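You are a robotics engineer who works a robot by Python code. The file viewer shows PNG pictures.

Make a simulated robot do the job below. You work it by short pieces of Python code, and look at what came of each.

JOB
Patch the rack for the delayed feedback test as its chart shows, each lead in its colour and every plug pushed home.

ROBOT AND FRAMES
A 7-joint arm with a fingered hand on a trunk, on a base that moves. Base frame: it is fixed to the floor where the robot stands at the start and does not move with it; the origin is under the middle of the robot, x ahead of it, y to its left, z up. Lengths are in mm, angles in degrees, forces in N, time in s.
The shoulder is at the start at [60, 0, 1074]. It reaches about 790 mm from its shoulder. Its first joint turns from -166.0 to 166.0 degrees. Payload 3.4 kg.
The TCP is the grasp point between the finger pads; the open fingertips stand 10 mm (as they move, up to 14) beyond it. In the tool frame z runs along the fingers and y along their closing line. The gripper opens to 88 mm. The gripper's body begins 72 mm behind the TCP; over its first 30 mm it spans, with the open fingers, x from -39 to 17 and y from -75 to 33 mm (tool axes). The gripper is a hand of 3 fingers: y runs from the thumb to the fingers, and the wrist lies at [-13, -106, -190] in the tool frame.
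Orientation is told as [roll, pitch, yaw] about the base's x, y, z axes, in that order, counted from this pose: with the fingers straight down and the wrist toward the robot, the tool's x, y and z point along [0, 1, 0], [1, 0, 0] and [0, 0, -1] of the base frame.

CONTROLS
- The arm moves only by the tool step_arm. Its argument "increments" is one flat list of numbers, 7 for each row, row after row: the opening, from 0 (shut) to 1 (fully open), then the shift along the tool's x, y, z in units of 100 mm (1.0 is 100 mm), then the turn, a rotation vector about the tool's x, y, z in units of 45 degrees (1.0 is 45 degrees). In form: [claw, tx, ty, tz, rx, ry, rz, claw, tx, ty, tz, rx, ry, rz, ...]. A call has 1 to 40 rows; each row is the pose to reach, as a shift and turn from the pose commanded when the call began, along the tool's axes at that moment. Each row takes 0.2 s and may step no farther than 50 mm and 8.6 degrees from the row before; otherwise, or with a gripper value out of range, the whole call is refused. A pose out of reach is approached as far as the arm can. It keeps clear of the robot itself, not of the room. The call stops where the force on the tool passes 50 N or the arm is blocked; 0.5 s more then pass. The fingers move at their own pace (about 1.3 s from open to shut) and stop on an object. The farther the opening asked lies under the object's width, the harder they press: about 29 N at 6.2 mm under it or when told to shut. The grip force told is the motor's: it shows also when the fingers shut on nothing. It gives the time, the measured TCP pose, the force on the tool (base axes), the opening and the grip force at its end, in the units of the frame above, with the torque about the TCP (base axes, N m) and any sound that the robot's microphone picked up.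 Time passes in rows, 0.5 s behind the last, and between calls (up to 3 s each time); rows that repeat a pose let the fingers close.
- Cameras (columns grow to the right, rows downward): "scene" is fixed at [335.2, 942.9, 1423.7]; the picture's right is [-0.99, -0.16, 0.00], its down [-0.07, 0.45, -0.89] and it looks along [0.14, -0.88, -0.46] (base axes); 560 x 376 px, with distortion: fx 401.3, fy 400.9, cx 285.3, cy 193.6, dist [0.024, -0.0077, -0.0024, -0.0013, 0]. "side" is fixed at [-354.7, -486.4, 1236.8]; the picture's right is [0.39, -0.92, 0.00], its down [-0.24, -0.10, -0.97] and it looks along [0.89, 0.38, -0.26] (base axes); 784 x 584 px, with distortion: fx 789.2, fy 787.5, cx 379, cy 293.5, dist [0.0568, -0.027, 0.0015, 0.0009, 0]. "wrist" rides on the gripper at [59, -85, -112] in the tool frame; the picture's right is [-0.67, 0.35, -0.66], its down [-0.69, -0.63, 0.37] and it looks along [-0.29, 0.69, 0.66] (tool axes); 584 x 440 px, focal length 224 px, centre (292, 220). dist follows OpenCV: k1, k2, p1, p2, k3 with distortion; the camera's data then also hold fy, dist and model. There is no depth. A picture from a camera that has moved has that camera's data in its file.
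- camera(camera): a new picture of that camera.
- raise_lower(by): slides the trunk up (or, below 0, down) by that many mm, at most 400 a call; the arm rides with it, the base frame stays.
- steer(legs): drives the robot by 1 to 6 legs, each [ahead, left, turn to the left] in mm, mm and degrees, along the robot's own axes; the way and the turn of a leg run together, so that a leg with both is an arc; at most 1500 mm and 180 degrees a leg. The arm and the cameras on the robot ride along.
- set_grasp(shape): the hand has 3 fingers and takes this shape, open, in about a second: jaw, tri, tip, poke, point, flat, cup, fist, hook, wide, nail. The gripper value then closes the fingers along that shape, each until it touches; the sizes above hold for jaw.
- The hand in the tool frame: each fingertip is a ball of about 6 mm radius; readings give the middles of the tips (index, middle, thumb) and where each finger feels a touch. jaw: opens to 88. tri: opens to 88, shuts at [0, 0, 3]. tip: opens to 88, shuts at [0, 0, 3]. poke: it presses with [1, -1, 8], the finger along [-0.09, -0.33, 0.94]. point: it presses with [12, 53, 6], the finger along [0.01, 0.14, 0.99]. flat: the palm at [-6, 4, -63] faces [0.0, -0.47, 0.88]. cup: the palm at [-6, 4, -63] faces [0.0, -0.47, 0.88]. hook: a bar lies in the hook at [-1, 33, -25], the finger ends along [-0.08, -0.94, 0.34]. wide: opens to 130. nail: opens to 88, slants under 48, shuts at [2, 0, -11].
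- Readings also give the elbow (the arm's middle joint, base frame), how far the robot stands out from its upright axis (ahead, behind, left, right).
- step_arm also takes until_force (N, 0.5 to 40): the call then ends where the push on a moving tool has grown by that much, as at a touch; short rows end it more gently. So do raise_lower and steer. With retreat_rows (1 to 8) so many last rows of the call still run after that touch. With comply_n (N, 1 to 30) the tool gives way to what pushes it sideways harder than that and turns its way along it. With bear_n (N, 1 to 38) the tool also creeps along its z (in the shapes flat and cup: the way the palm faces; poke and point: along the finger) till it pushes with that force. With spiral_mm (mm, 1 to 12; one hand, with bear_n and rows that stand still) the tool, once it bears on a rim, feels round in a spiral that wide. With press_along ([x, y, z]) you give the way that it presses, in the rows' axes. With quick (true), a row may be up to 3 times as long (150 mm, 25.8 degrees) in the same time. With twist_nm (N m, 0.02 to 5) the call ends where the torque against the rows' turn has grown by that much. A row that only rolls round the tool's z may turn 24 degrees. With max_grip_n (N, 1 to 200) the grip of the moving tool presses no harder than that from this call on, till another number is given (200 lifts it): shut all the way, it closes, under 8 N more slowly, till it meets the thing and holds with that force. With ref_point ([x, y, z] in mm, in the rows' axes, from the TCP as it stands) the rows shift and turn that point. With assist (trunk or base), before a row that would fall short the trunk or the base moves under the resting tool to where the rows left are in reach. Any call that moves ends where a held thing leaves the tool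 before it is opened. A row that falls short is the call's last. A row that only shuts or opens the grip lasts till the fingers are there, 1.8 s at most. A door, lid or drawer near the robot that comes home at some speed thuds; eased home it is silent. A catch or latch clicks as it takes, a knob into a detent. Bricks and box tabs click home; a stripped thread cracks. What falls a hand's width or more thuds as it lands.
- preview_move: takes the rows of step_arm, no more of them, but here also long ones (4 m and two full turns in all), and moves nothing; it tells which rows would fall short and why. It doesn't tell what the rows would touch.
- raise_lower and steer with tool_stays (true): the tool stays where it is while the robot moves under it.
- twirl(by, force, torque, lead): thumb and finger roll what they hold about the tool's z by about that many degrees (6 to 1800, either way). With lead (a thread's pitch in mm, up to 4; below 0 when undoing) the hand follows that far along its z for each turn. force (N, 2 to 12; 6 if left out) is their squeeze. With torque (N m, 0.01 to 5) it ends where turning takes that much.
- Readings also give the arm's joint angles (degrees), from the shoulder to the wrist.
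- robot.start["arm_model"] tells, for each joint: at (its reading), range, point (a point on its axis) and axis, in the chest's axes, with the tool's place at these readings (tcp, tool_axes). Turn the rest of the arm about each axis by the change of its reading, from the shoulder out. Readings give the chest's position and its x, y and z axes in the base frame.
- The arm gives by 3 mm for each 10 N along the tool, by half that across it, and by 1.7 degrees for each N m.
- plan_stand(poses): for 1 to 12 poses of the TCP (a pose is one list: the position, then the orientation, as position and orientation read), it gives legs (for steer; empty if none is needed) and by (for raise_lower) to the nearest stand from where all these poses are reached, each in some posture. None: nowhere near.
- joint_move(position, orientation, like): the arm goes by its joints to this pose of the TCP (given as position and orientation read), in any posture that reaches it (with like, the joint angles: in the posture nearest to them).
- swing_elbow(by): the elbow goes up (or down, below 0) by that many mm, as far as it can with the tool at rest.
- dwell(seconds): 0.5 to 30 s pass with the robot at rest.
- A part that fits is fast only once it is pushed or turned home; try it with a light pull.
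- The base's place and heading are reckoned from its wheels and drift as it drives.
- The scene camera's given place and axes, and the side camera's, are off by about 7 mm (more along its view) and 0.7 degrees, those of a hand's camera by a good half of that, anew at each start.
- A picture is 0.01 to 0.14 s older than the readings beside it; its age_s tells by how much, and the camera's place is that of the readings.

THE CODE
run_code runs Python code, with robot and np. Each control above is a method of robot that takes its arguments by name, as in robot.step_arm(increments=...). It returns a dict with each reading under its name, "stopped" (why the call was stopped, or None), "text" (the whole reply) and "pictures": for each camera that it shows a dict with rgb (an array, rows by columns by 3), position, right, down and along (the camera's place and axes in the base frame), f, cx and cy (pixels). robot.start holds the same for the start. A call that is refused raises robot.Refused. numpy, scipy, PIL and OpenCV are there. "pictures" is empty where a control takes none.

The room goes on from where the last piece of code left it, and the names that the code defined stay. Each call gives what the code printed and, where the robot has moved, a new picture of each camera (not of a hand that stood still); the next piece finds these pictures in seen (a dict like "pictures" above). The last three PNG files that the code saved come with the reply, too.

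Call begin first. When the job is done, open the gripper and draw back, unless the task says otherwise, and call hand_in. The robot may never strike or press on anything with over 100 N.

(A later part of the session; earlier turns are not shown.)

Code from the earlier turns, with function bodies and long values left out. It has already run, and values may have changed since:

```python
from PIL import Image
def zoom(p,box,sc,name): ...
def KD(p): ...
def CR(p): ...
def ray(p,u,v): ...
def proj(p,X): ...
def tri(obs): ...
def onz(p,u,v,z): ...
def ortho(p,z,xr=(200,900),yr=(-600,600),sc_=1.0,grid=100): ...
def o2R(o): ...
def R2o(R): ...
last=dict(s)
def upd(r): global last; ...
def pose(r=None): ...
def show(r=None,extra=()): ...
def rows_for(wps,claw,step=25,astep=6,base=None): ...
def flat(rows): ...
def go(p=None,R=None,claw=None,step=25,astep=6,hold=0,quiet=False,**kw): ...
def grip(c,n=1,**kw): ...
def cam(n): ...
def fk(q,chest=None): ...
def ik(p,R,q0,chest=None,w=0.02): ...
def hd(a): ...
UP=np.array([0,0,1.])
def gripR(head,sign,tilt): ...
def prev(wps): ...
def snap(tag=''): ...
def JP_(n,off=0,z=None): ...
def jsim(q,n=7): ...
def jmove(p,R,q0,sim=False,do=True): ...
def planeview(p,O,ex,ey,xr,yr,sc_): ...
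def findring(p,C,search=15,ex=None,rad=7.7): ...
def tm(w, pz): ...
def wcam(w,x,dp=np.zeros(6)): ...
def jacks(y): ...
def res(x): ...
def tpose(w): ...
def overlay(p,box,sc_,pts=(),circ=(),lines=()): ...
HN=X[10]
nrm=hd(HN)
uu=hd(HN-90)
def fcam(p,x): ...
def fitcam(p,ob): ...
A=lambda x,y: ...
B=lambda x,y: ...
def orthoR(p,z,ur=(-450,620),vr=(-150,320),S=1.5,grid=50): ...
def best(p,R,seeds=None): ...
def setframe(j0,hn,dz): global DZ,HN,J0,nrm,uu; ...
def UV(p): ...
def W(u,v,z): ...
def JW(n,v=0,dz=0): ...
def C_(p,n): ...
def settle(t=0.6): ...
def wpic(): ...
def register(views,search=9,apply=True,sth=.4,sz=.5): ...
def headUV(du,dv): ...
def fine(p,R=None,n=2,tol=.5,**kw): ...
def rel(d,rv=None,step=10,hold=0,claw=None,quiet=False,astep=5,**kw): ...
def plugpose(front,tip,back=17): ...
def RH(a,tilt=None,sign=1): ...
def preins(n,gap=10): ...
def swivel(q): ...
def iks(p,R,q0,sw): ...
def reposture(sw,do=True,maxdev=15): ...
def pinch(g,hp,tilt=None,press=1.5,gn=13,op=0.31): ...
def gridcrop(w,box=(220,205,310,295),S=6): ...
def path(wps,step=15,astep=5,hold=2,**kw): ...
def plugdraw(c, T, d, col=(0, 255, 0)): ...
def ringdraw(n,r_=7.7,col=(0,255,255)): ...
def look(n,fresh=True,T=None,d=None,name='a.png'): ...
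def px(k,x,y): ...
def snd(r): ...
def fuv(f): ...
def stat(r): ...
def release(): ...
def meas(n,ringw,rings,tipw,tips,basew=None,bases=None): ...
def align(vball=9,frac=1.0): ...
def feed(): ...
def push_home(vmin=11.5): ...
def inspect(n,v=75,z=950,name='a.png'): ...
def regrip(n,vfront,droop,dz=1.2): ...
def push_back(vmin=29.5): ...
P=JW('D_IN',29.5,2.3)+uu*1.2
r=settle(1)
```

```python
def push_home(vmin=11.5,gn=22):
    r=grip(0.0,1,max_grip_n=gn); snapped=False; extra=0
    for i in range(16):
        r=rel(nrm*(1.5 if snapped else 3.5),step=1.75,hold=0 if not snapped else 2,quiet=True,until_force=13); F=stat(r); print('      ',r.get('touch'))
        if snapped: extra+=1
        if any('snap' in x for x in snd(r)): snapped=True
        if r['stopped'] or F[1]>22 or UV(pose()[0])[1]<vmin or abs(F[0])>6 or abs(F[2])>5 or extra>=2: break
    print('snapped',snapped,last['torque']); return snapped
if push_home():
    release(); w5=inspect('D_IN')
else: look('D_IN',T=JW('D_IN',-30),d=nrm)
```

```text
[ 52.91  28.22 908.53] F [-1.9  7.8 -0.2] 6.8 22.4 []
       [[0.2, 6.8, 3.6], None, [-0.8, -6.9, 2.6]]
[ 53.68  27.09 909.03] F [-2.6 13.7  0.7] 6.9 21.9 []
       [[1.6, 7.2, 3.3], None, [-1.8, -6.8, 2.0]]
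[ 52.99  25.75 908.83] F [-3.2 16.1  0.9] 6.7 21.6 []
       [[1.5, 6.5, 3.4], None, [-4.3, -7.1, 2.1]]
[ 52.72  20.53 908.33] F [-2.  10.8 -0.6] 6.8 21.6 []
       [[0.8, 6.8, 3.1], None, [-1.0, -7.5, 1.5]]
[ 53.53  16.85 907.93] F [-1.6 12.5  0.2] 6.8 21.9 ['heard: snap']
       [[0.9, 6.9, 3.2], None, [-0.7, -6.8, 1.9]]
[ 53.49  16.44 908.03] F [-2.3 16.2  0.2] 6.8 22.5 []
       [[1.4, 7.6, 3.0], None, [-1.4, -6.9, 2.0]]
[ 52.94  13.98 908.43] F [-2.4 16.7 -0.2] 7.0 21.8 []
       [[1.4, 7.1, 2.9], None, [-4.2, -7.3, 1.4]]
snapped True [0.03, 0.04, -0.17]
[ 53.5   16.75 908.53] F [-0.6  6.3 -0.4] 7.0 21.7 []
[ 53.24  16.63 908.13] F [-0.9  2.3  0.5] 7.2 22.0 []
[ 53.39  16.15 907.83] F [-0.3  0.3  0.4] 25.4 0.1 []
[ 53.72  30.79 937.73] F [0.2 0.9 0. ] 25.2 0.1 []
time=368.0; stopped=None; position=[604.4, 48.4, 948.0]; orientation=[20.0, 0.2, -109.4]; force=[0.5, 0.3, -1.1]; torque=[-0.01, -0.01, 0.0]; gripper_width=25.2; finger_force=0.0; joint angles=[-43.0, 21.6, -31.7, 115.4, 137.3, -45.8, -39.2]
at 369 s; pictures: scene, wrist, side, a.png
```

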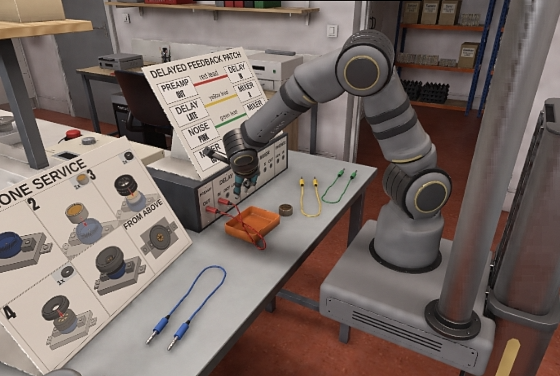

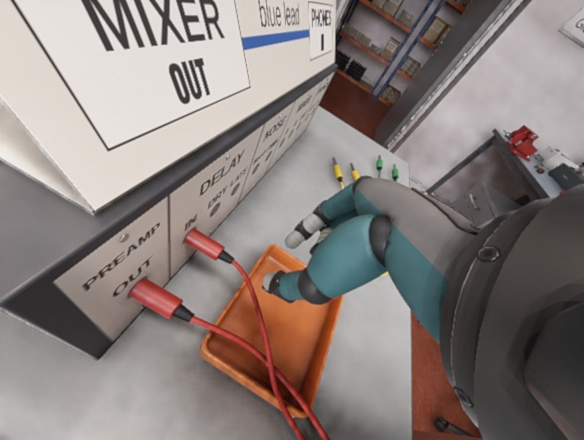

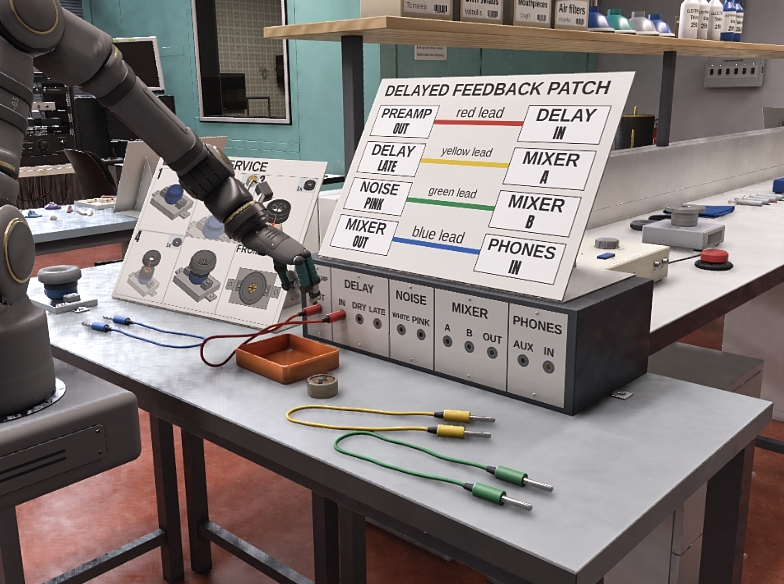

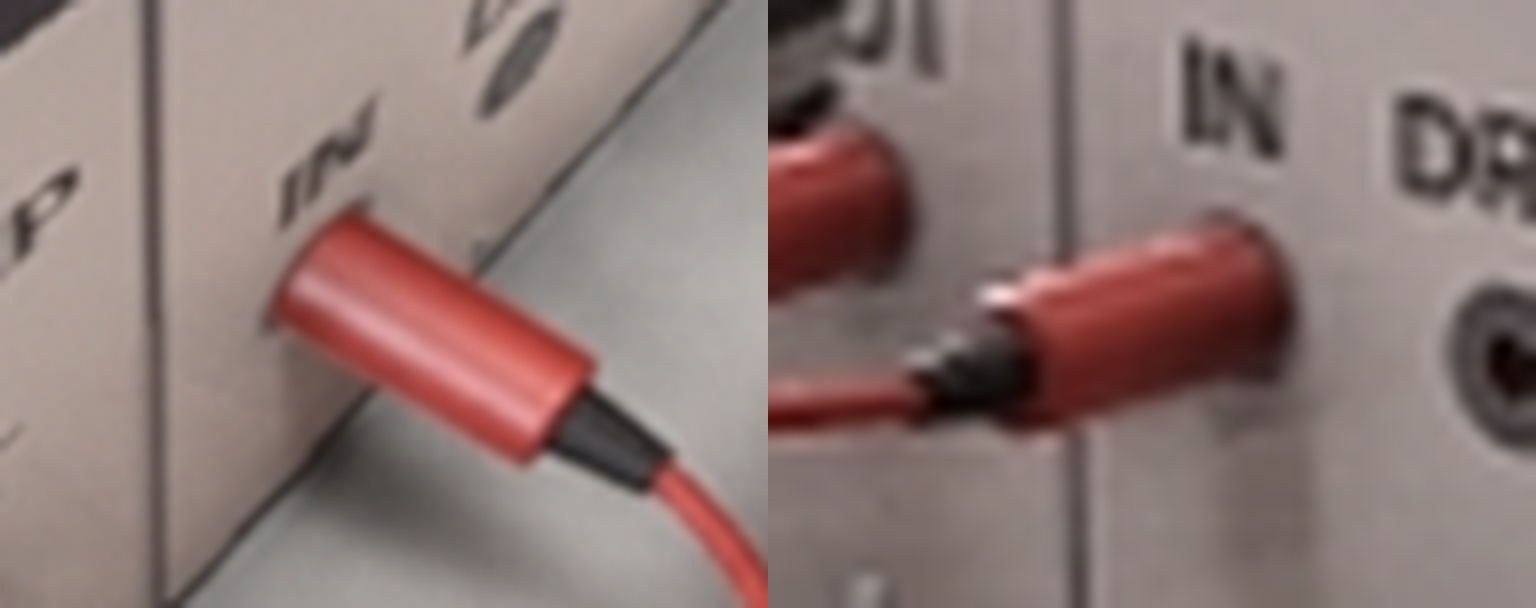

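```python
go(W(60,130,1030),RH(0))
go(W(80,130,1020),RH(90,0))
r=upd(robot.steer(legs=[[0,-200,0]])); show(r,['robot x, y, heading']); print(UV([*r['robot x, y, heading'][:2],0]))
go(W(370,120,975),RH(100,0)); settle(); w1=wpic()
Image.fromarray(planeview(w1,JW('PRE_OUT'),uu,-UP,(-40,450),(-30,30),3)).save('b.png')
```

```text
time=369.9; stopped=None; position=[550.3, 57.8, 1032.2]; orientation=[19.9, -0.5, -109.7]; force=[0.3, 1.0, 0.3]; torque=[0.0, -0.04, 0.02]; gripper_width=25.2; finger_force=0.0; joint angles=[-47.4, -1.6, -31.3, 123.4, 130.7, -61.9, -41.3]
time=374.4; stopped=None; position=[545.3, 39.2, 1017.5]; orientation=[0.2, -0.1, -19.7]; force=[-0.3, 0.3, -0.1]; torque=[0.01, 0.01, 0.0]; gripper_width=25.2; finger_force=0.0; joint angles=[-68.1, -31.2, -68.3, 130.9, 127.8, -31.2, -148.3]
time=376.1; stopped=None; position=[477.9, -151.9, 1015.8]; orientation=[0.2, -0.2, -19.6]; force=[-0.1, 0.7, 0.2]; torque=[0.0, 0.02, -0.02]; gripper_width=25.2; finger_force=0.1; joint angles=[-68.1, -31.2, -68.3, 130.9, 127.8, -31.1, -148.3]; robot x, y, heading=[79.7, 33.1, -19.8]
[241.43 565.19   0.93]
time=377.5; stopped=None; position=[456.0, -238.5, 974.6]; orientation=[0.0, 0.1, -9.7]; force=[-0.2, 0.2, 0.0]; torque=[-0.03, 0.02, 0.03]; gripper_width=25.2; finger_force=0.1; joint angles=[-75.9, -56.2, -86.0, 123.0, 115.1, -38.6, -170.5]
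at 378 s; pictures: scene, wrist, side, b.png
```

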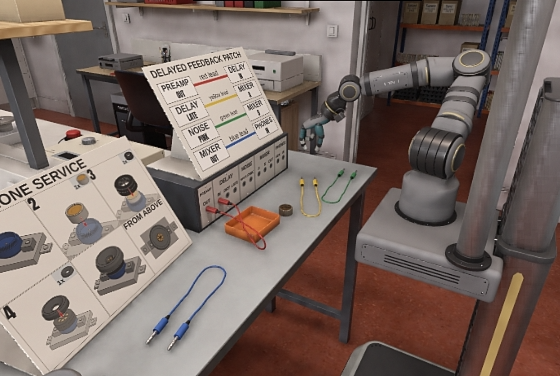

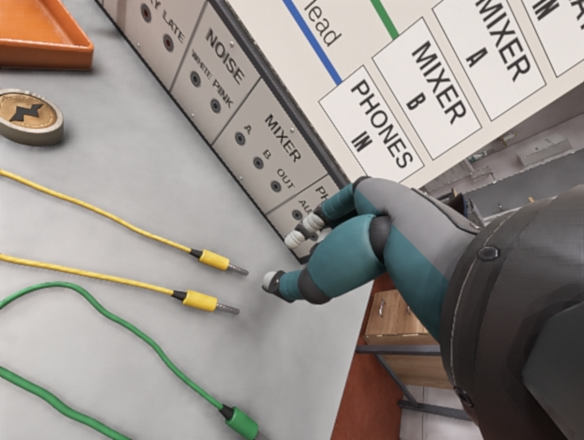

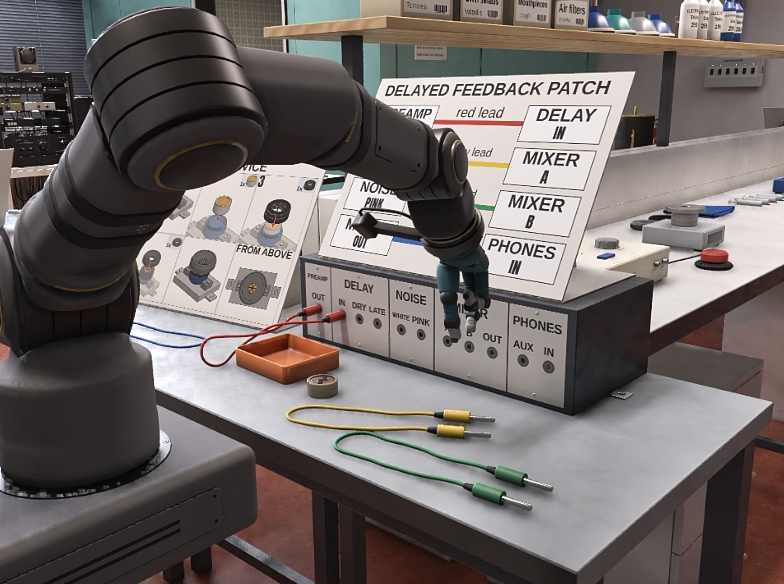

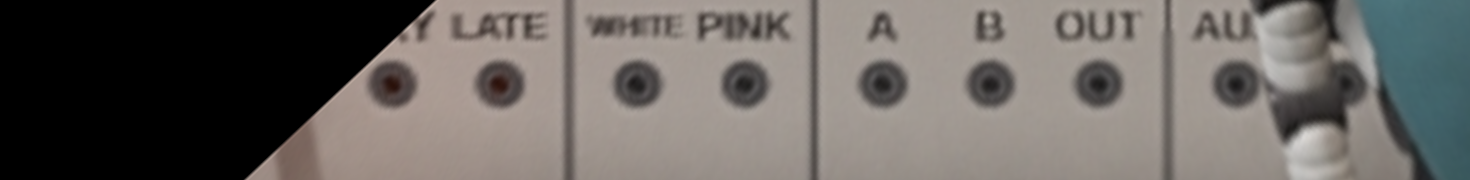

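```python
register([(w1,['D_DRY','D_LATE','WHITE','PINK','A','B','M_OUT'])],search=8)
Image.fromarray(orthoR(w1,858,(290,430),(60,180),7,10)).save('a.png')
go(W(330,170,1150),RH(90,0))
q,e=ik(W(330,170,1150),RH(90,0),np.array([15,-10,0,110,0,40,0.])); print(q,e); jsim(q,9)
```

```text
D_DRY 2.5 -1.8 0.3;  D_LATE 2.2 -1.7 0.3;  WHITE 2.0 -1.6 0.3;  PINK 1.8 -1.5 0.29;  A 1.8 -1.4 0.29;  B 1.7 -1.4 0.29;  M_OUT 1.7 -1.3 0.29;
 shift u,v,z,deg 1.6080000518891155 -0.574145911873754 1.0460848085721863 -0.12441116106035877 rms px 0.04450796724033122

 shift u,v,z,deg 0.004151444937864482 0.009138997551303962 0.01452202637700153 -0.00030081120325291374 rms px 0.04248746632979345
time=380.1; stopped=None; position=[420.2, -183.2, 1151.8]; orientation=[0.1, -0.1, -19.5]; force=[0.3, 0.3, -0.2]; torque=[0.01, 0.02, 0.02]; gripper_width=25.2; finger_force=0.1; joint angles=[-64.1, -53.2, -49.6, 116.6, 128.8, -66.4, -158.7]
[  8.35 -21.97 -12.23 116.7   10.39  50.36 -25.25] 0.008464792213201032
  tcp [ 421.71 -183.4  1151.02] cam [ 360.94  -99.79 1263.13] wrist [ 317.35 -160.71 1340.74] elbow [  17.79 -141.65 1253.71]
  tcp [ 445.44 -239.62 1214.71] cam [ 380.96 -122.52 1288.07] wrist [ 302.15 -154.14 1354.57] elbow [   4.89 -111.22 1268.16]
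  tcp [ 458.79 -264.76 1287.52] cam [ 390.13 -132.37 1319.28] wrist [ 293.1  -146.23 1364.28] elbow [  -0.93  -80.27 1281.43]
  tcp [ 472.1  -255.5  1344.76] cam [ 393.1  -125.12 1341.85] wrist [ 289.89 -139.04 1369.83] elbow [   0.09  -50.41 1293.47]
  tcp [ 489.68 -224.57 1366.09] cam [ 393.18 -108.21 1346.19] wrist [ 291.62 -134.37 1371.29] elbow [   7.36  -23.15 1304.23]
  tcp [ 505.27 -191.85 1344.19] cam [ 390.02  -92.66 1332.83] wrist [ 296.96 -133.58 1368.77] elbow [  19.95    0.23 1313.67]
  tcp [ 505.54 -172.9  1287.4 ] cam [ 382.59  -85.51 1309.68] wrist [ 304.3  -137.53 1362.5 ] elbow [  36.69   18.68 1321.77]
  tcp [ 478.74 -172.24 1215.28] cam [ 372.28  -88.27 1285.05] wrist [ 311.91 -146.54 1352.76] elbow [  56.21   31.51 1328.53]
  tcp [ 422.12 -184.21 1150.13] cam [ 362.03  -99.97 1262.13] wrist [ 318.13 -160.4  1339.89] elbow [  77.02   38.35 1333.93]
at 380 s; pictures: scene, wrist, side, a.png
```

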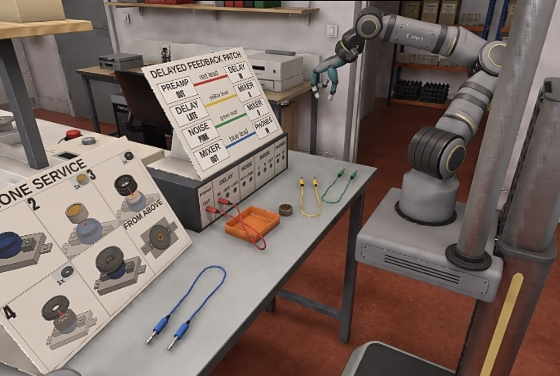

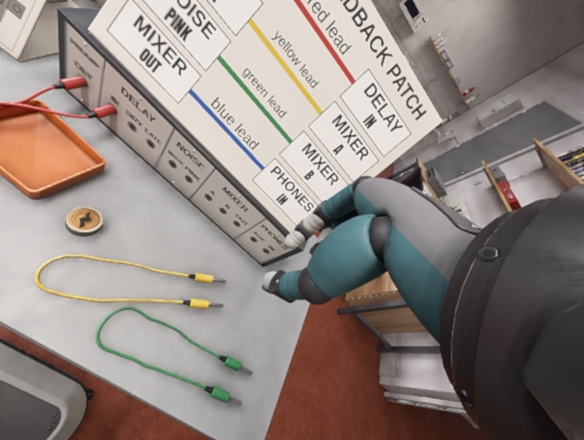

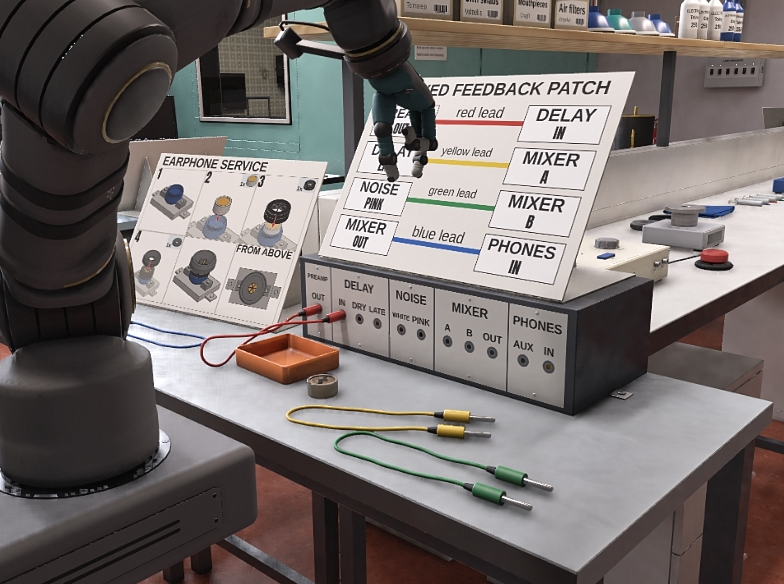

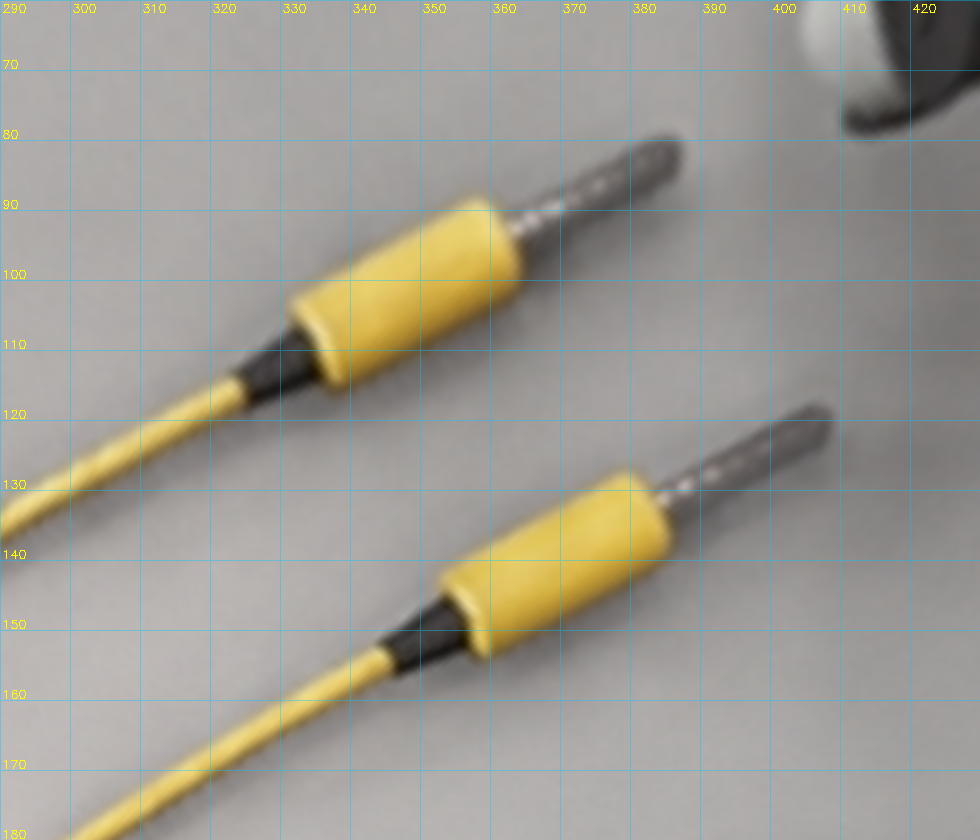

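```python
try: jmove(W(330,140,1250),RH(90,0),[10,-15,-10,100,10,55,-20])
except robot.Refused as e: print(e)
else:
    g,hp=plugpose((361,94),(387,80.5),back=15); print(g,hp-HN)
    Rq=gripR(hp,-1,0)
    go(W(*g,1000),Rq); go(W(*g,910),Rq,step=15,claw=0.31)
```

```text
ik [  9.28 -11.97 -10.13  89.73  10.52  67.17 -20.85] 0.0
time=383.1; stopped=None; position=[450.2, -193.7, 1250.3]; orientation=[0.1, 0.0, -19.8]; force=[0.3, -0.1, -0.1]; torque=[-0.02, -0.02, 0.03]; gripper_width=25.2; finger_force=0.1; joint angles=[9.3, -11.8, -10.0, 89.6, 10.6, 67.2, -20.6]
[347.69 100.91] -62.560272051800695
time=385.7; stopped=None; position=[480.4, -225.0, 1000.3]; orientation=[0.0, 0.0, 7.8]; force=[-0.3, -0.6, 0.9]; torque=[0.01, 0.01, 0.01]; gripper_width=25.2; finger_force=0.1; joint angles=[9.6, 10.5, -19.9, 113.0, 49.7, 46.1, -88.3]
time=387.5; stopped=None; position=[481.7, -224.2, 909.8]; orientation=[0.0, 0.0, 7.7]; force=[-0.1, 0.1, -1.0]; torque=[0.03, 0.02, 0.01]; gripper_width=26.7; finger_force=0.0; joint angles=[14.6, 22.0, -14.9, 117.1, 66.9, 38.4, -108.5]
at 387 s; pictures: scene, wrist, side
```

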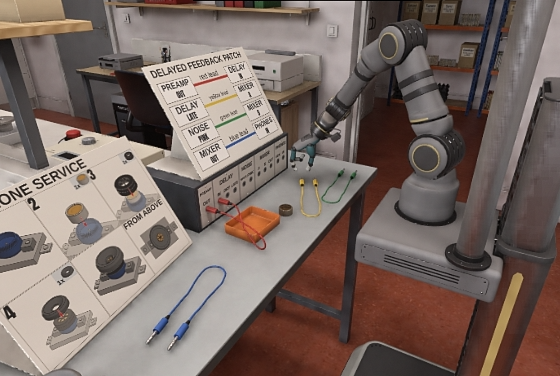

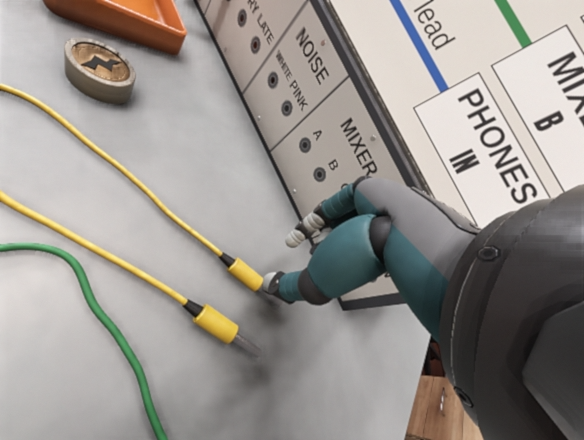

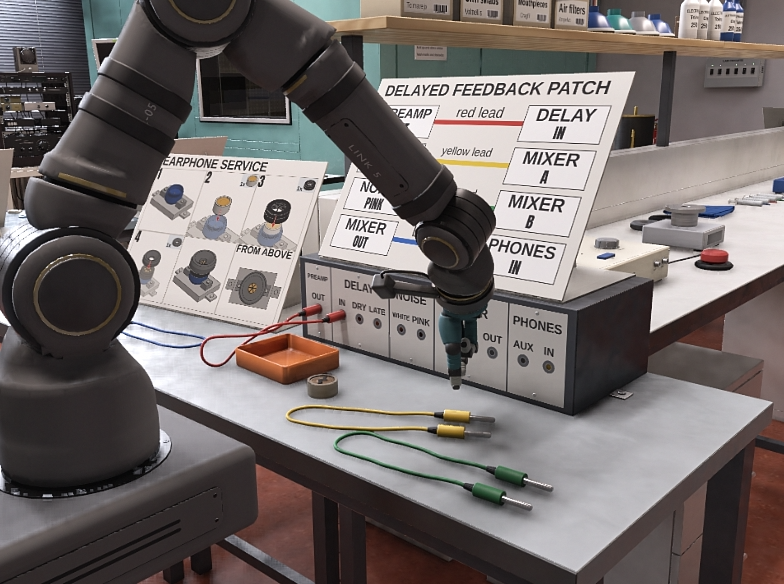

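```python
def shuffle(g,hp,sign,wps,tilt=0,op=0.31,lift=3,gn=10):
    Rq=gripR(hp,sign,tilt); G=W(*g,860)
    go(G+UP*10,Rq,step=10,hold=2,quiet=True,claw=op)
    e=G-pose()[0]; e[2]=-15; r=rel(e*[1.4,1.4,1],step=1.2,until_force=2.0,quiet=True); z=UV(pose()[0])[2]
    if not r['stopped'] or z>863: print('unexpected height',z); return False
    grip(0.0,2,max_grip_n=6); r=grip(0.0,1,max_grip_n=gn); show(r,['fingertips','touch'])
    if r['gripper_width']<5: return False
    L=[(W(*g,z+lift),Rq)]+[(W(u,v,z+lift+dz),RH(a,tilt,sign)) for u,v,dz,a in wps]; u,v,dz,a=wps[-1]; L.append((W(u,v,z+.5),RH(a,tilt,sign)))
    r=path(L,step=7,astep=4,hold=1)
    grip(op,2); rel(UP*45,step=10); return True
shuffle(g,hp,-1,[(315,85,0,-15)])
settle(); w2=wpic()
Image.fromarray(orthoR(w2,858,(140,440),(40,280),4,20)).save('a.png')
```

```text
time=391.4; stopped=stopped in row 11: the force on the tool changed by as much as was asked; the commanded pose now lies on the row's line, as far along as the tool got; position=[482.0, -222.6, 859.5]; orientation=[0.0, 0.0, 7.7]; force=[-0.4, 0.2, 0.7]; torque=[-0.01, -0.02, -0.02]; gripper_width=27.3; finger_force=0.0; joint angles=[17.9, 29.6, -10.9, 117.4, 77.5, 35.2, -120.8]
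   uvz [345.91 100.68 859.37]
time=393.1; stopped=None; position=[483.4, -223.2, 860.3]; orientation=[0.0, 0.0, 7.7]; force=[0.3, -0.4, -0.1]; torque=[0.02, 0.0, -0.01]; gripper_width=10.7; finger_force=10.1; joint angles=[18.0, 29.7, -11.0, 117.3, 77.4, 35.3, -120.8]; fingertips=[[0.8, 10.5, 3.3], [-6.8, -2.7, -46.1], [-0.5, -10.0, 1.6]]; touch=[[1.6, 8.1, 4.1], None, [0.3, -6.1, 1.9]]
time=396.5; stopped=None; position=[505.1, -199.7, 860.5]; orientation=[-0.1, 0.2, 55.1]; force=[-0.4, 0.0, 0.8]; torque=[0.0, 0.01, 0.0]; gripper_width=10.3; finger_force=9.8; joint angles=[17.3, 42.6, -9.0, 93.7, 49.6, 62.5, -130.4]
   uvz [316.56  86.66 860.37]
time=399.8; stopped=None; position=[506.2, -200.7, 905.1]; orientation=[0.0, 0.3, 55.1]; force=[0.3, 0.2, -0.4]; torque=[0.02, -0.01, 0.02]; gripper_width=27.1; finger_force=0.1; joint angles=[16.7, 36.6, -9.8, 94.0, 47.0, 66.4, -125.8]
   uvz [317.13  85.29 904.97]
at 400 s; pictures: scene, wrist, side, a.png
```

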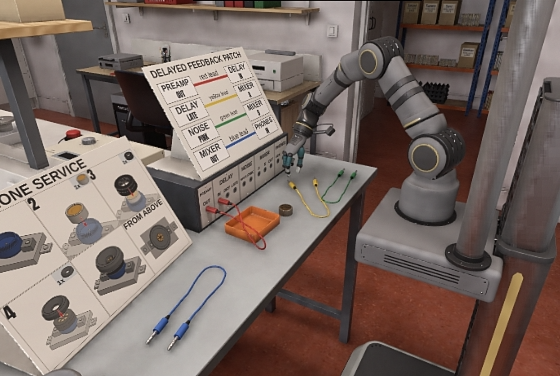

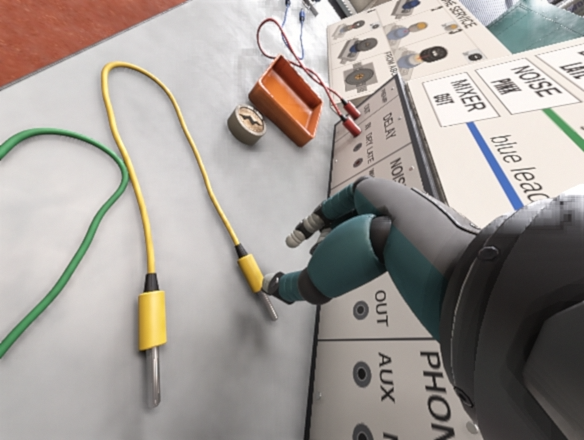

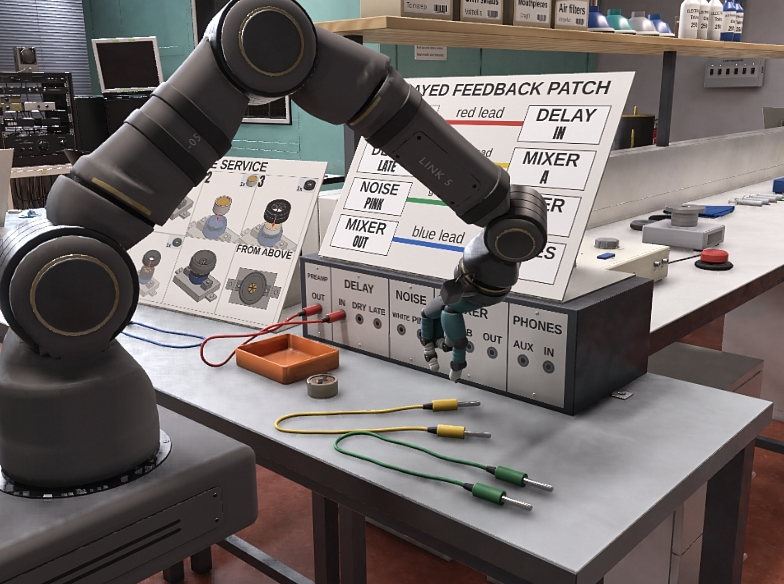

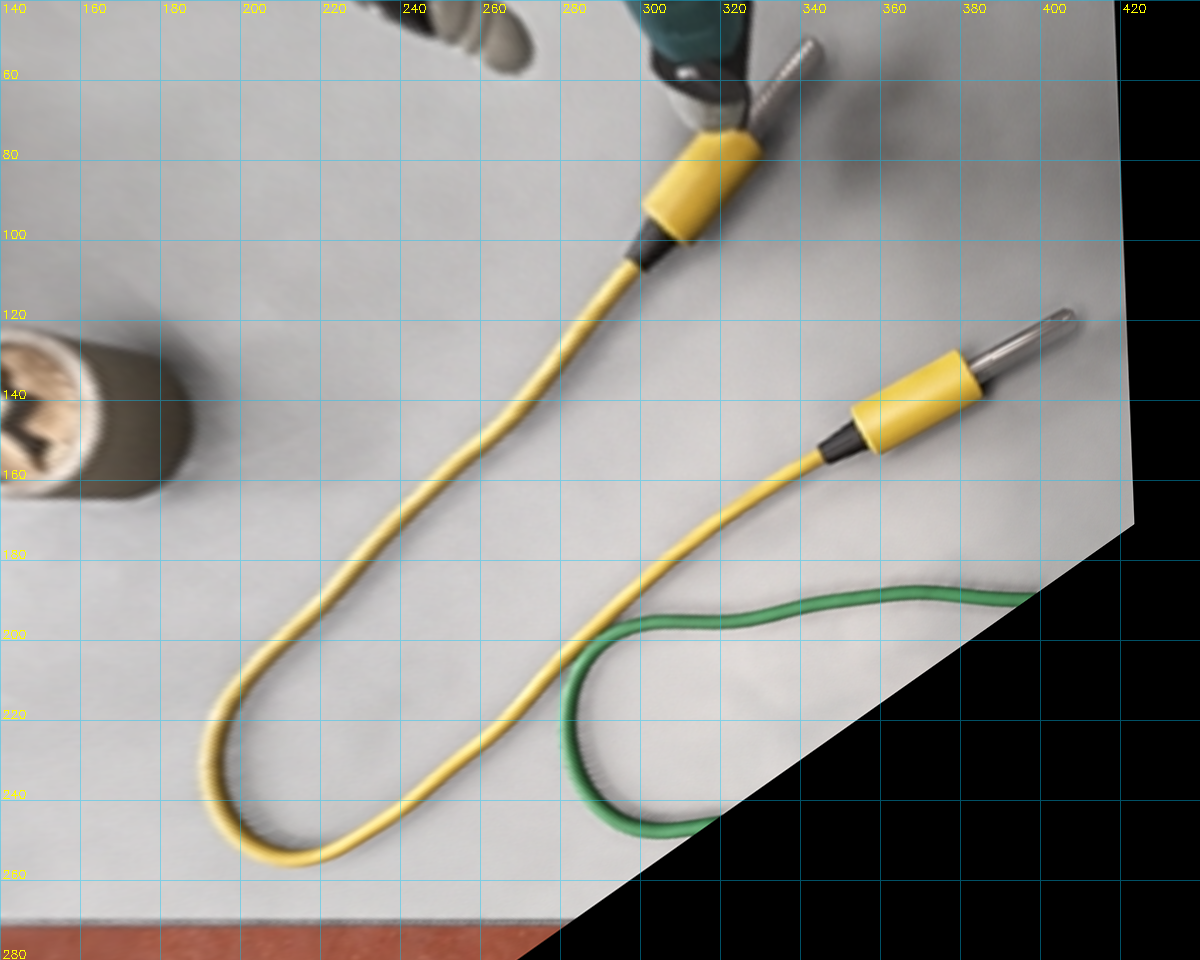

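```python
g,hp=plugpose((325.5,73),(344,50),back=15); print(g,hp-HN)
go(W(*g,900),gripR(hp,-1,0),step=15)
shuffle(g,hp,-1,[(275,80,0,-20),(232,78,0,-5)])
settle(); w2=wpic()
Image.fromarray(orthoR(w2,858,(140,440),(20,280),4,20)).save('a.png')
```

```text
[316.1   84.69] -38.8113840367584
time=401.9; stopped=None; position=[506.2, -198.2, 900.1]; orientation=[0.0, -0.1, 31.6]; force=[0.6, -0.2, -0.6]; torque=[-0.01, 0.01, 0.01]; gripper_width=27.1; finger_force=0.1; joint angles=[14.1, 29.8, -12.4, 106.8, 58.8, 51.3, -117.4]
time=405.9; stopped=stopped in row 11: the force on the tool changed by as much as was asked; the commanded pose now lies on the row's line, as far along as the tool got; position=[507.8, -200.1, 859.2]; orientation=[0.0, 0.0, 31.8]; force=[-0.9, -0.1, 0.9]; torque=[0.03, -0.02, 0.01]; gripper_width=27.6; finger_force=0.0; joint angles=[16.0, 35.9, -10.2, 105.8, 62.5, 48.3, -122.9]
   uvz [316.02  83.99 859.07]
time=408.2; stopped=None; position=[507.8, -200.0, 859.5]; orientation=[0.0, -0.1, 31.8]; force=[0.3, -0.3, 2.1]; torque=[0.02, -0.01, -0.02]; gripper_width=7.5; finger_force=10.2; joint angles=[16.1, 35.9, -10.2, 105.8, 62.6, 48.3, -122.9]; fingertips=[[1.1, 8.0, 4.1], [-6.7, -2.0, -49.2], [-0.7, -13.2, 2.0]]; touch=[[0.5, 5.6, 4.3], None, [0.4, -9.6, 2.9]]
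time=411.7; stopped=None; position=[542.3, -124.3, 861.1]; orientation=[-0.2, 0.2, 64.8]; force=[0.1, -0.4, 0.3]; torque=[0.0, -0.02, 0.02]; gripper_width=7.5; finger_force=10.0; joint angles=[9.0, 42.0, -5.1, 93.9, 47.5, 60.4, -128.0]
   uvz [233.03  77.1  860.97]
time=414.9; stopped=None; position=[543.4, -125.2, 904.7]; orientation=[-0.2, 0.2, 64.8]; force=[0.0, 0.0, -0.1]; torque=[0.03, -0.01, 0.0]; gripper_width=28.8; finger_force=0.0; joint angles=[8.6, 36.1, -5.7, 94.1, 45.1, 64.4, -123.5]
   uvz [233.5   75.76 904.57]
at 416 s; pictures: scene, wrist, side, a.png
```

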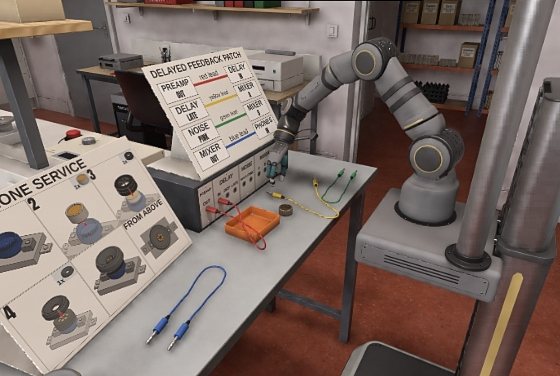

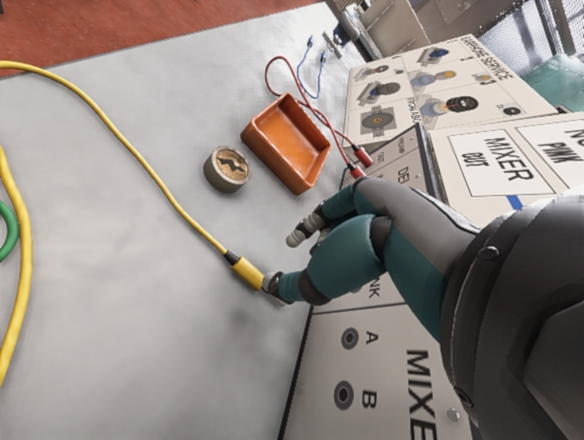

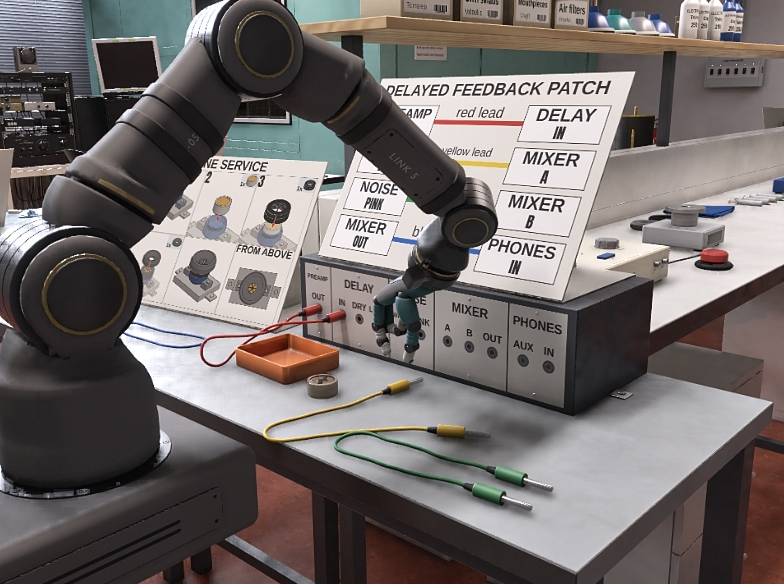

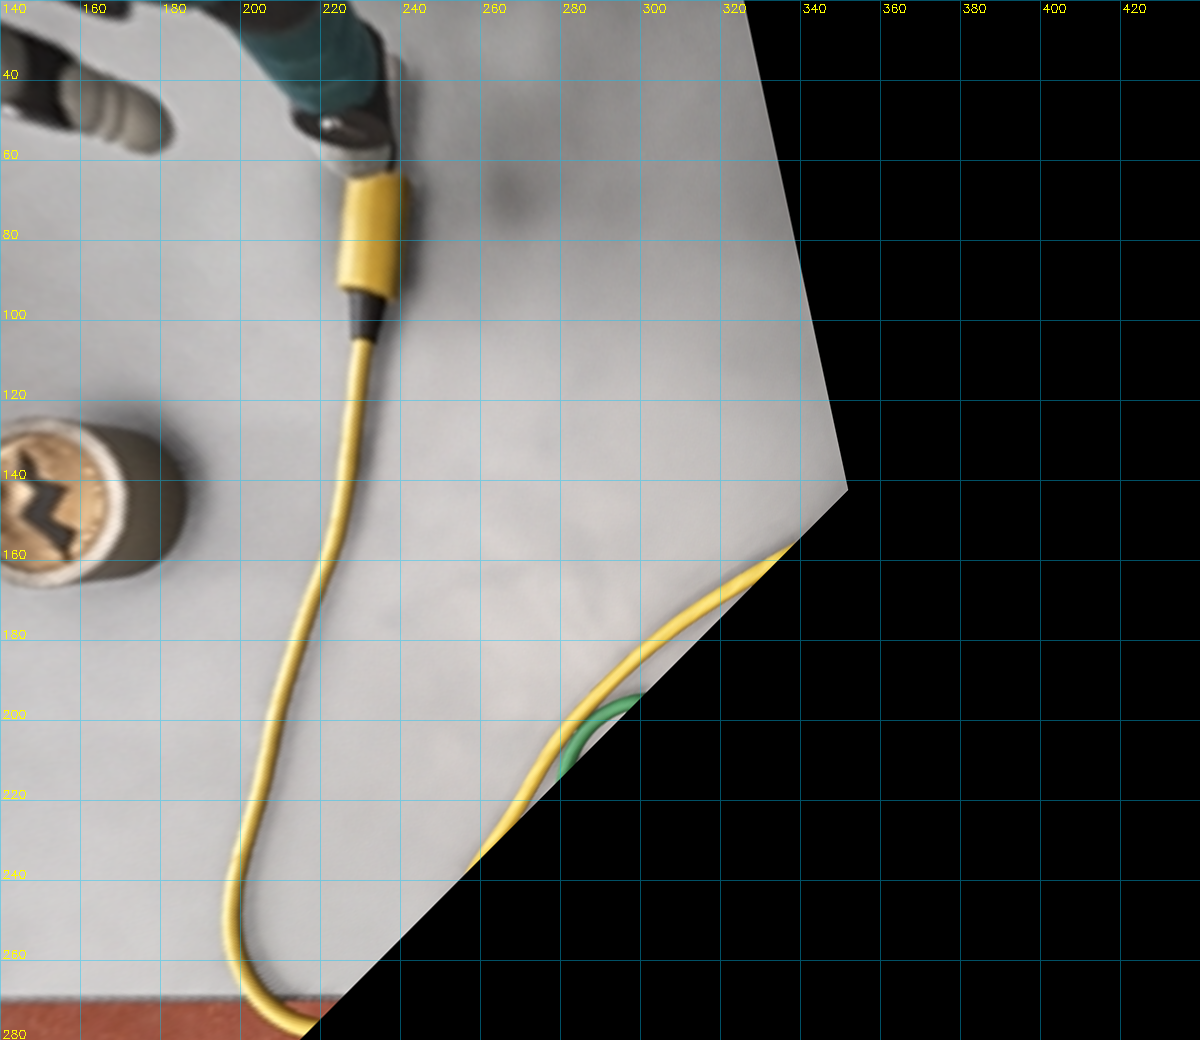

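```python
go(W(260,110,1000),RH(-5,0,-1))
go(W(260,110,1130),RH(90,0))
go(W(240,100,1060),RH(30,15))
print(swivel(np.array(last['joint angles'])))
reposture(55,do=False)
```

```text
time=417.0; stopped=None; position=[502.0, -138.7, 1001.0]; orientation=[0.0, -0.2, 65.3]; force=[-0.5, 0.9, 0.3]; torque=[-0.02, 0.02, 0.02]; gripper_width=28.8; finger_force=0.1; joint angles=[11.4, 21.7, -7.7, 97.0, 40.2, 76.1, -119.0]
time=420.4; stopped=None; position=[502.6, -137.7, 1131.3]; orientation=[0.0, 0.0, -19.6]; force=[-0.4, 0.1, -0.4]; torque=[0.01, 0.04, 0.0]; gripper_width=28.8; finger_force=0.0; joint angles=[10.7, -12.1, 3.6, 112.1, 7.2, 43.5, -10.6]
time=423.0; stopped=None; position=[518.6, -122.9, 1058.8]; orientation=[14.7, -0.1, -79.7]; force=[0.7, 0.4, 0.2]; torque=[-0.02, 0.0, -0.01]; gripper_width=28.8; finger_force=0.1; joint angles=[30.1, -7.3, 39.4, 120.9, -37.3, 44.6, 97.5]
5.262569148237084
   [ 70. -23.  71. 121.  -9.  38.  75.] 25
   [ 85. -50.  72. 121.  36.  44.  40.] 55
at 423 s; pictures: scene, wrist, side
```

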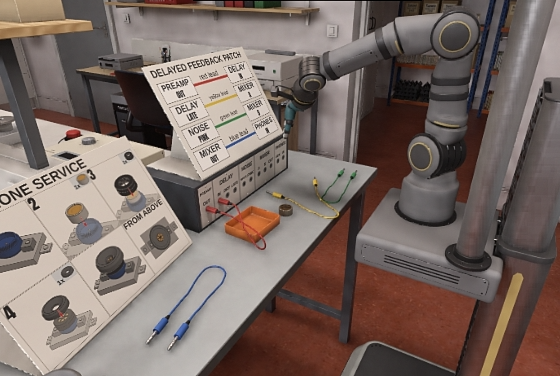

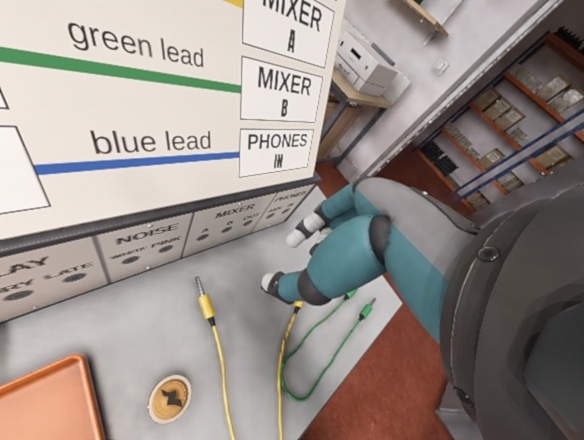

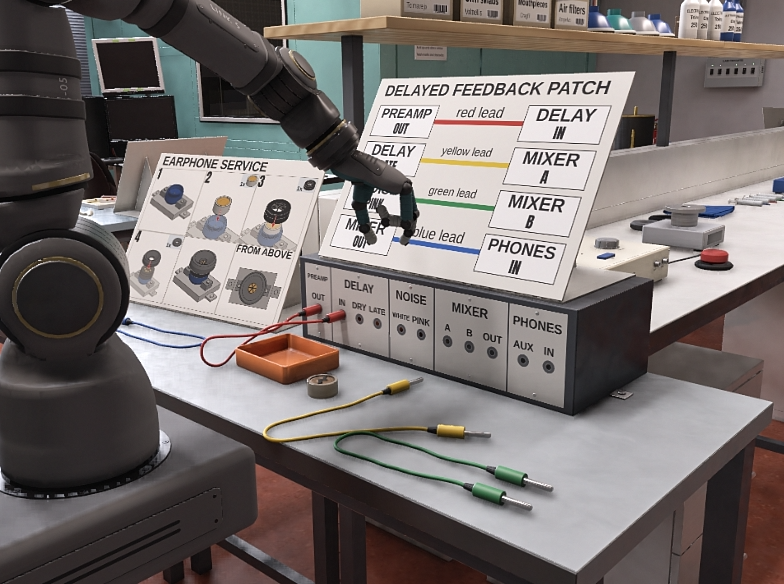

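```python
go(W(233,80,1000),RH(10,20))
q=np.array(last['joint angles']); print(swivel(q))
p,R=pose()
q2,e=iks(p,R,np.array([-60,15,-55,120,-25,40,110.]),15); print(q2,e); jsim(q2)
```

```text
time=424.2; stopped=None; position=[539.7, -124.2, 1000.6]; orientation=[19.8, 0.1, -99.9]; force=[0.1, -0.4, -0.1]; torque=[-0.01, -0.01, -0.01]; gripper_width=28.8; finger_force=0.0; joint angles=[24.7, 11.9, 44.0, 117.5, -60.1, 58.2, 140.6]
-8.531751425250826
[-72.13  16.55 -61.02 117.64 -35.35  44.31 124.63] 8.29234039385202e-05
  tcp [ 540.38 -123.68 1000.99] cam [ 572.18  -43.05 1126.44] wrist [ 483.25   -6.4  1175.27] elbow [ 211.93  -23.82 1329.41]
  tcp [ 534.04 -120.97  978.78] cam [ 573.07  -43.68 1104.29] wrist [ 487.12   -8.35 1159.09] elbow [ 223.59  -14.14 1327.  ]
  tcp [ 528.9  -120.37  964.53] cam [ 573.01  -44.46 1089.2 ] wrist [ 489.36   -9.5  1147.67] elbow [ 232.19   -0.78 1325.05]
  tcp [ 526.37 -121.56  959.32] cam [ 572.72  -45.42 1083.03] wrist [ 490.14  -10.07 1142.76] elbow [ 236.61   15.33 1323.74]
  tcp [ 527.4  -123.52  963.71] cam [ 572.65  -46.09 1087.02] wrist [ 489.54   -9.97 1145.54] elbow [ 236.02   32.96 1323.21]
  tcp [ 532.11 -124.84  977.68] cam [ 572.59  -45.71 1101.57] wrist [ 487.29   -8.98 1156.45] elbow [ 229.95   50.63 1323.49]
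  tcp [ 539.7 -124.2 1000.6] cam [ 571.59  -43.7  1126.11] wrist [ 482.69   -7.07 1175.02] elbow [ 218.35   66.71 1324.55]
at 424 s; pictures: scene, wrist, side
```

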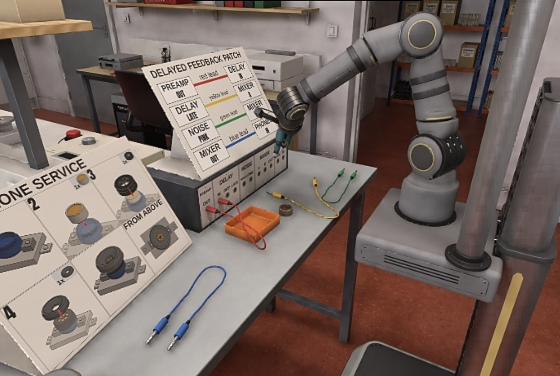

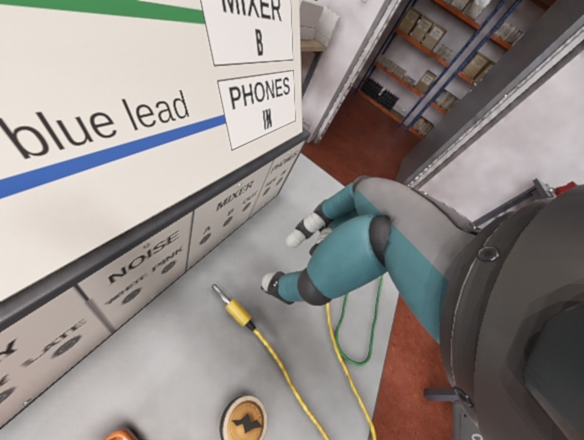

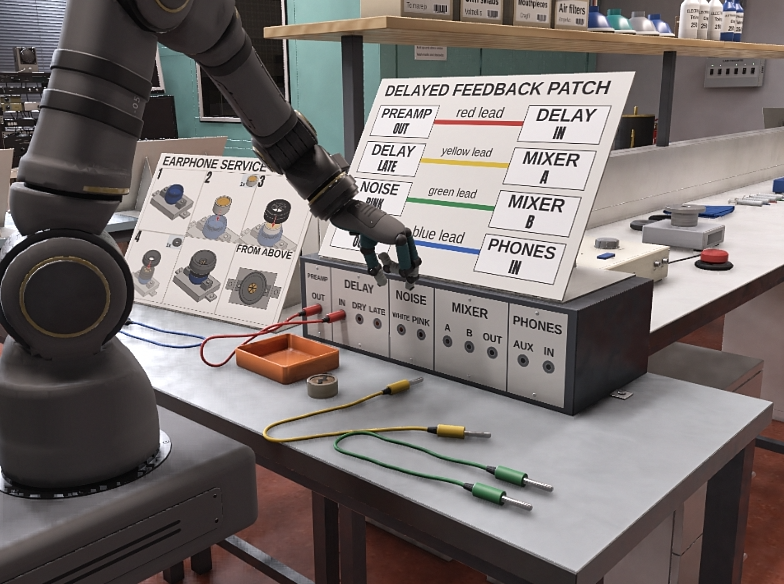

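```python
reposture(60)
go(W(233,90,935),RH(-7)); settle(); w2=wpic()
go(*preins('D_LATE',14),step=12); settle(); w4=wpic()
register([(w2,['PINK','A','B']),(w4,['D_LATE','WHITE'])],search=8,apply=False)
r=rel(nrm*50,step=3,until_force=2.5)
s_=cam('side'); c_=cam('scene')
Image.fromarray(np.hstack([overlay(s_,(260,190,420,350),5),overlay(c_,(180,110,300,230),800/120)])).save('b.png')
rel(-nrm*50+UP*20,step=15)
Image.fromarray(orthoR(w2,858,(190,280),(20,120),8,10)).save('a.png')
```

```text
[-35.   9. -19. 117. -49.  51. 134.] 3
   [-75.  18. -64. 117. -33.  44. 123.] 17
   [-87.  39. -85. 117.   2.  39.  96.] 40
   [-87.  57. -93. 117.  32.  43.  73.] 60
time=430.6; stopped=None; position=[538.3, -123.3, 1001.2]; orientation=[19.7, 0.0, -99.8]; force=[0.9, -0.7, 0.4]; torque=[0.01, -0.02, 0.01]; gripper_width=28.8; finger_force=0.1; joint angles=[-86.9, 55.7, -92.7, 117.3, 30.4, 42.9, 73.9]
swivel 58.99476311554183 [  28.24  459.6  1226.27]
time=431.8; stopped=None; position=[531.9, -122.0, 935.1]; orientation=[20.0, -0.1, -116.8]; force=[0.8, 0.5, 0.0]; torque=[0.0, 0.01, -0.02]; gripper_width=28.8; finger_force=0.1; joint angles=[-81.5, 68.2, -83.8, 113.2, 35.0, 50.4, 93.0]
time=434.7; stopped=None; position=[592.4, -27.5, 908.1]; orientation=[20.1, -0.3, -109.9]; force=[0.1, -0.7, -0.6]; torque=[0.03, -0.01, 0.01]; gripper_width=28.8; finger_force=0.0; joint angles=[-84.2, 74.7, -79.2, 98.6, 36.2, 57.3, 101.7]
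  PINK 1.1 1.6 0.28;  A 1.1 1.0 0.25;  B 1.1 0.6 0.22;  D_LATE -0.8 -0.9 0.26;  WHITE -1.5 -1.0 0.2;
 shift u,v,z,deg 0.5004073134738833 -0.05622906782561573 -0.5674503216209437 -0.3143054926177531 rms px 0.3954331596491983

 shift u,v,z,deg -0.02191535796254522 0.01615364583968125 0.04472356024191292 -0.0043614782109174886 rms px 0.39035829745284034
time=439.3; stopped=None; position=[640.6, -43.2, 908.6]; orientation=[20.1, -0.2, -109.9]; force=[-0.2, 0.0, -0.3]; torque=[-0.02, -0.01, 0.0]; gripper_width=28.8; finger_force=0.1; joint angles=[-72.9, 76.9, -77.6, 84.4, 35.6, 60.5, 102.7]
   uvz [123.5   11.95 908.47]
time=440.6; stopped=None; position=[592.8, -26.4, 926.4]; orientation=[20.2, -0.1, -109.9]; force=[-0.3, 0.3, -0.3]; torque=[0.03, 0.0, -0.04]; gripper_width=28.8; finger_force=0.0; joint angles=[-84.7, 73.1, -81.3, 98.4, 35.2, 58.9, 100.7]
   uvz [123.83  62.62 926.27]
at 441 s; pictures: scene, wrist, side, b.png, a.png
```

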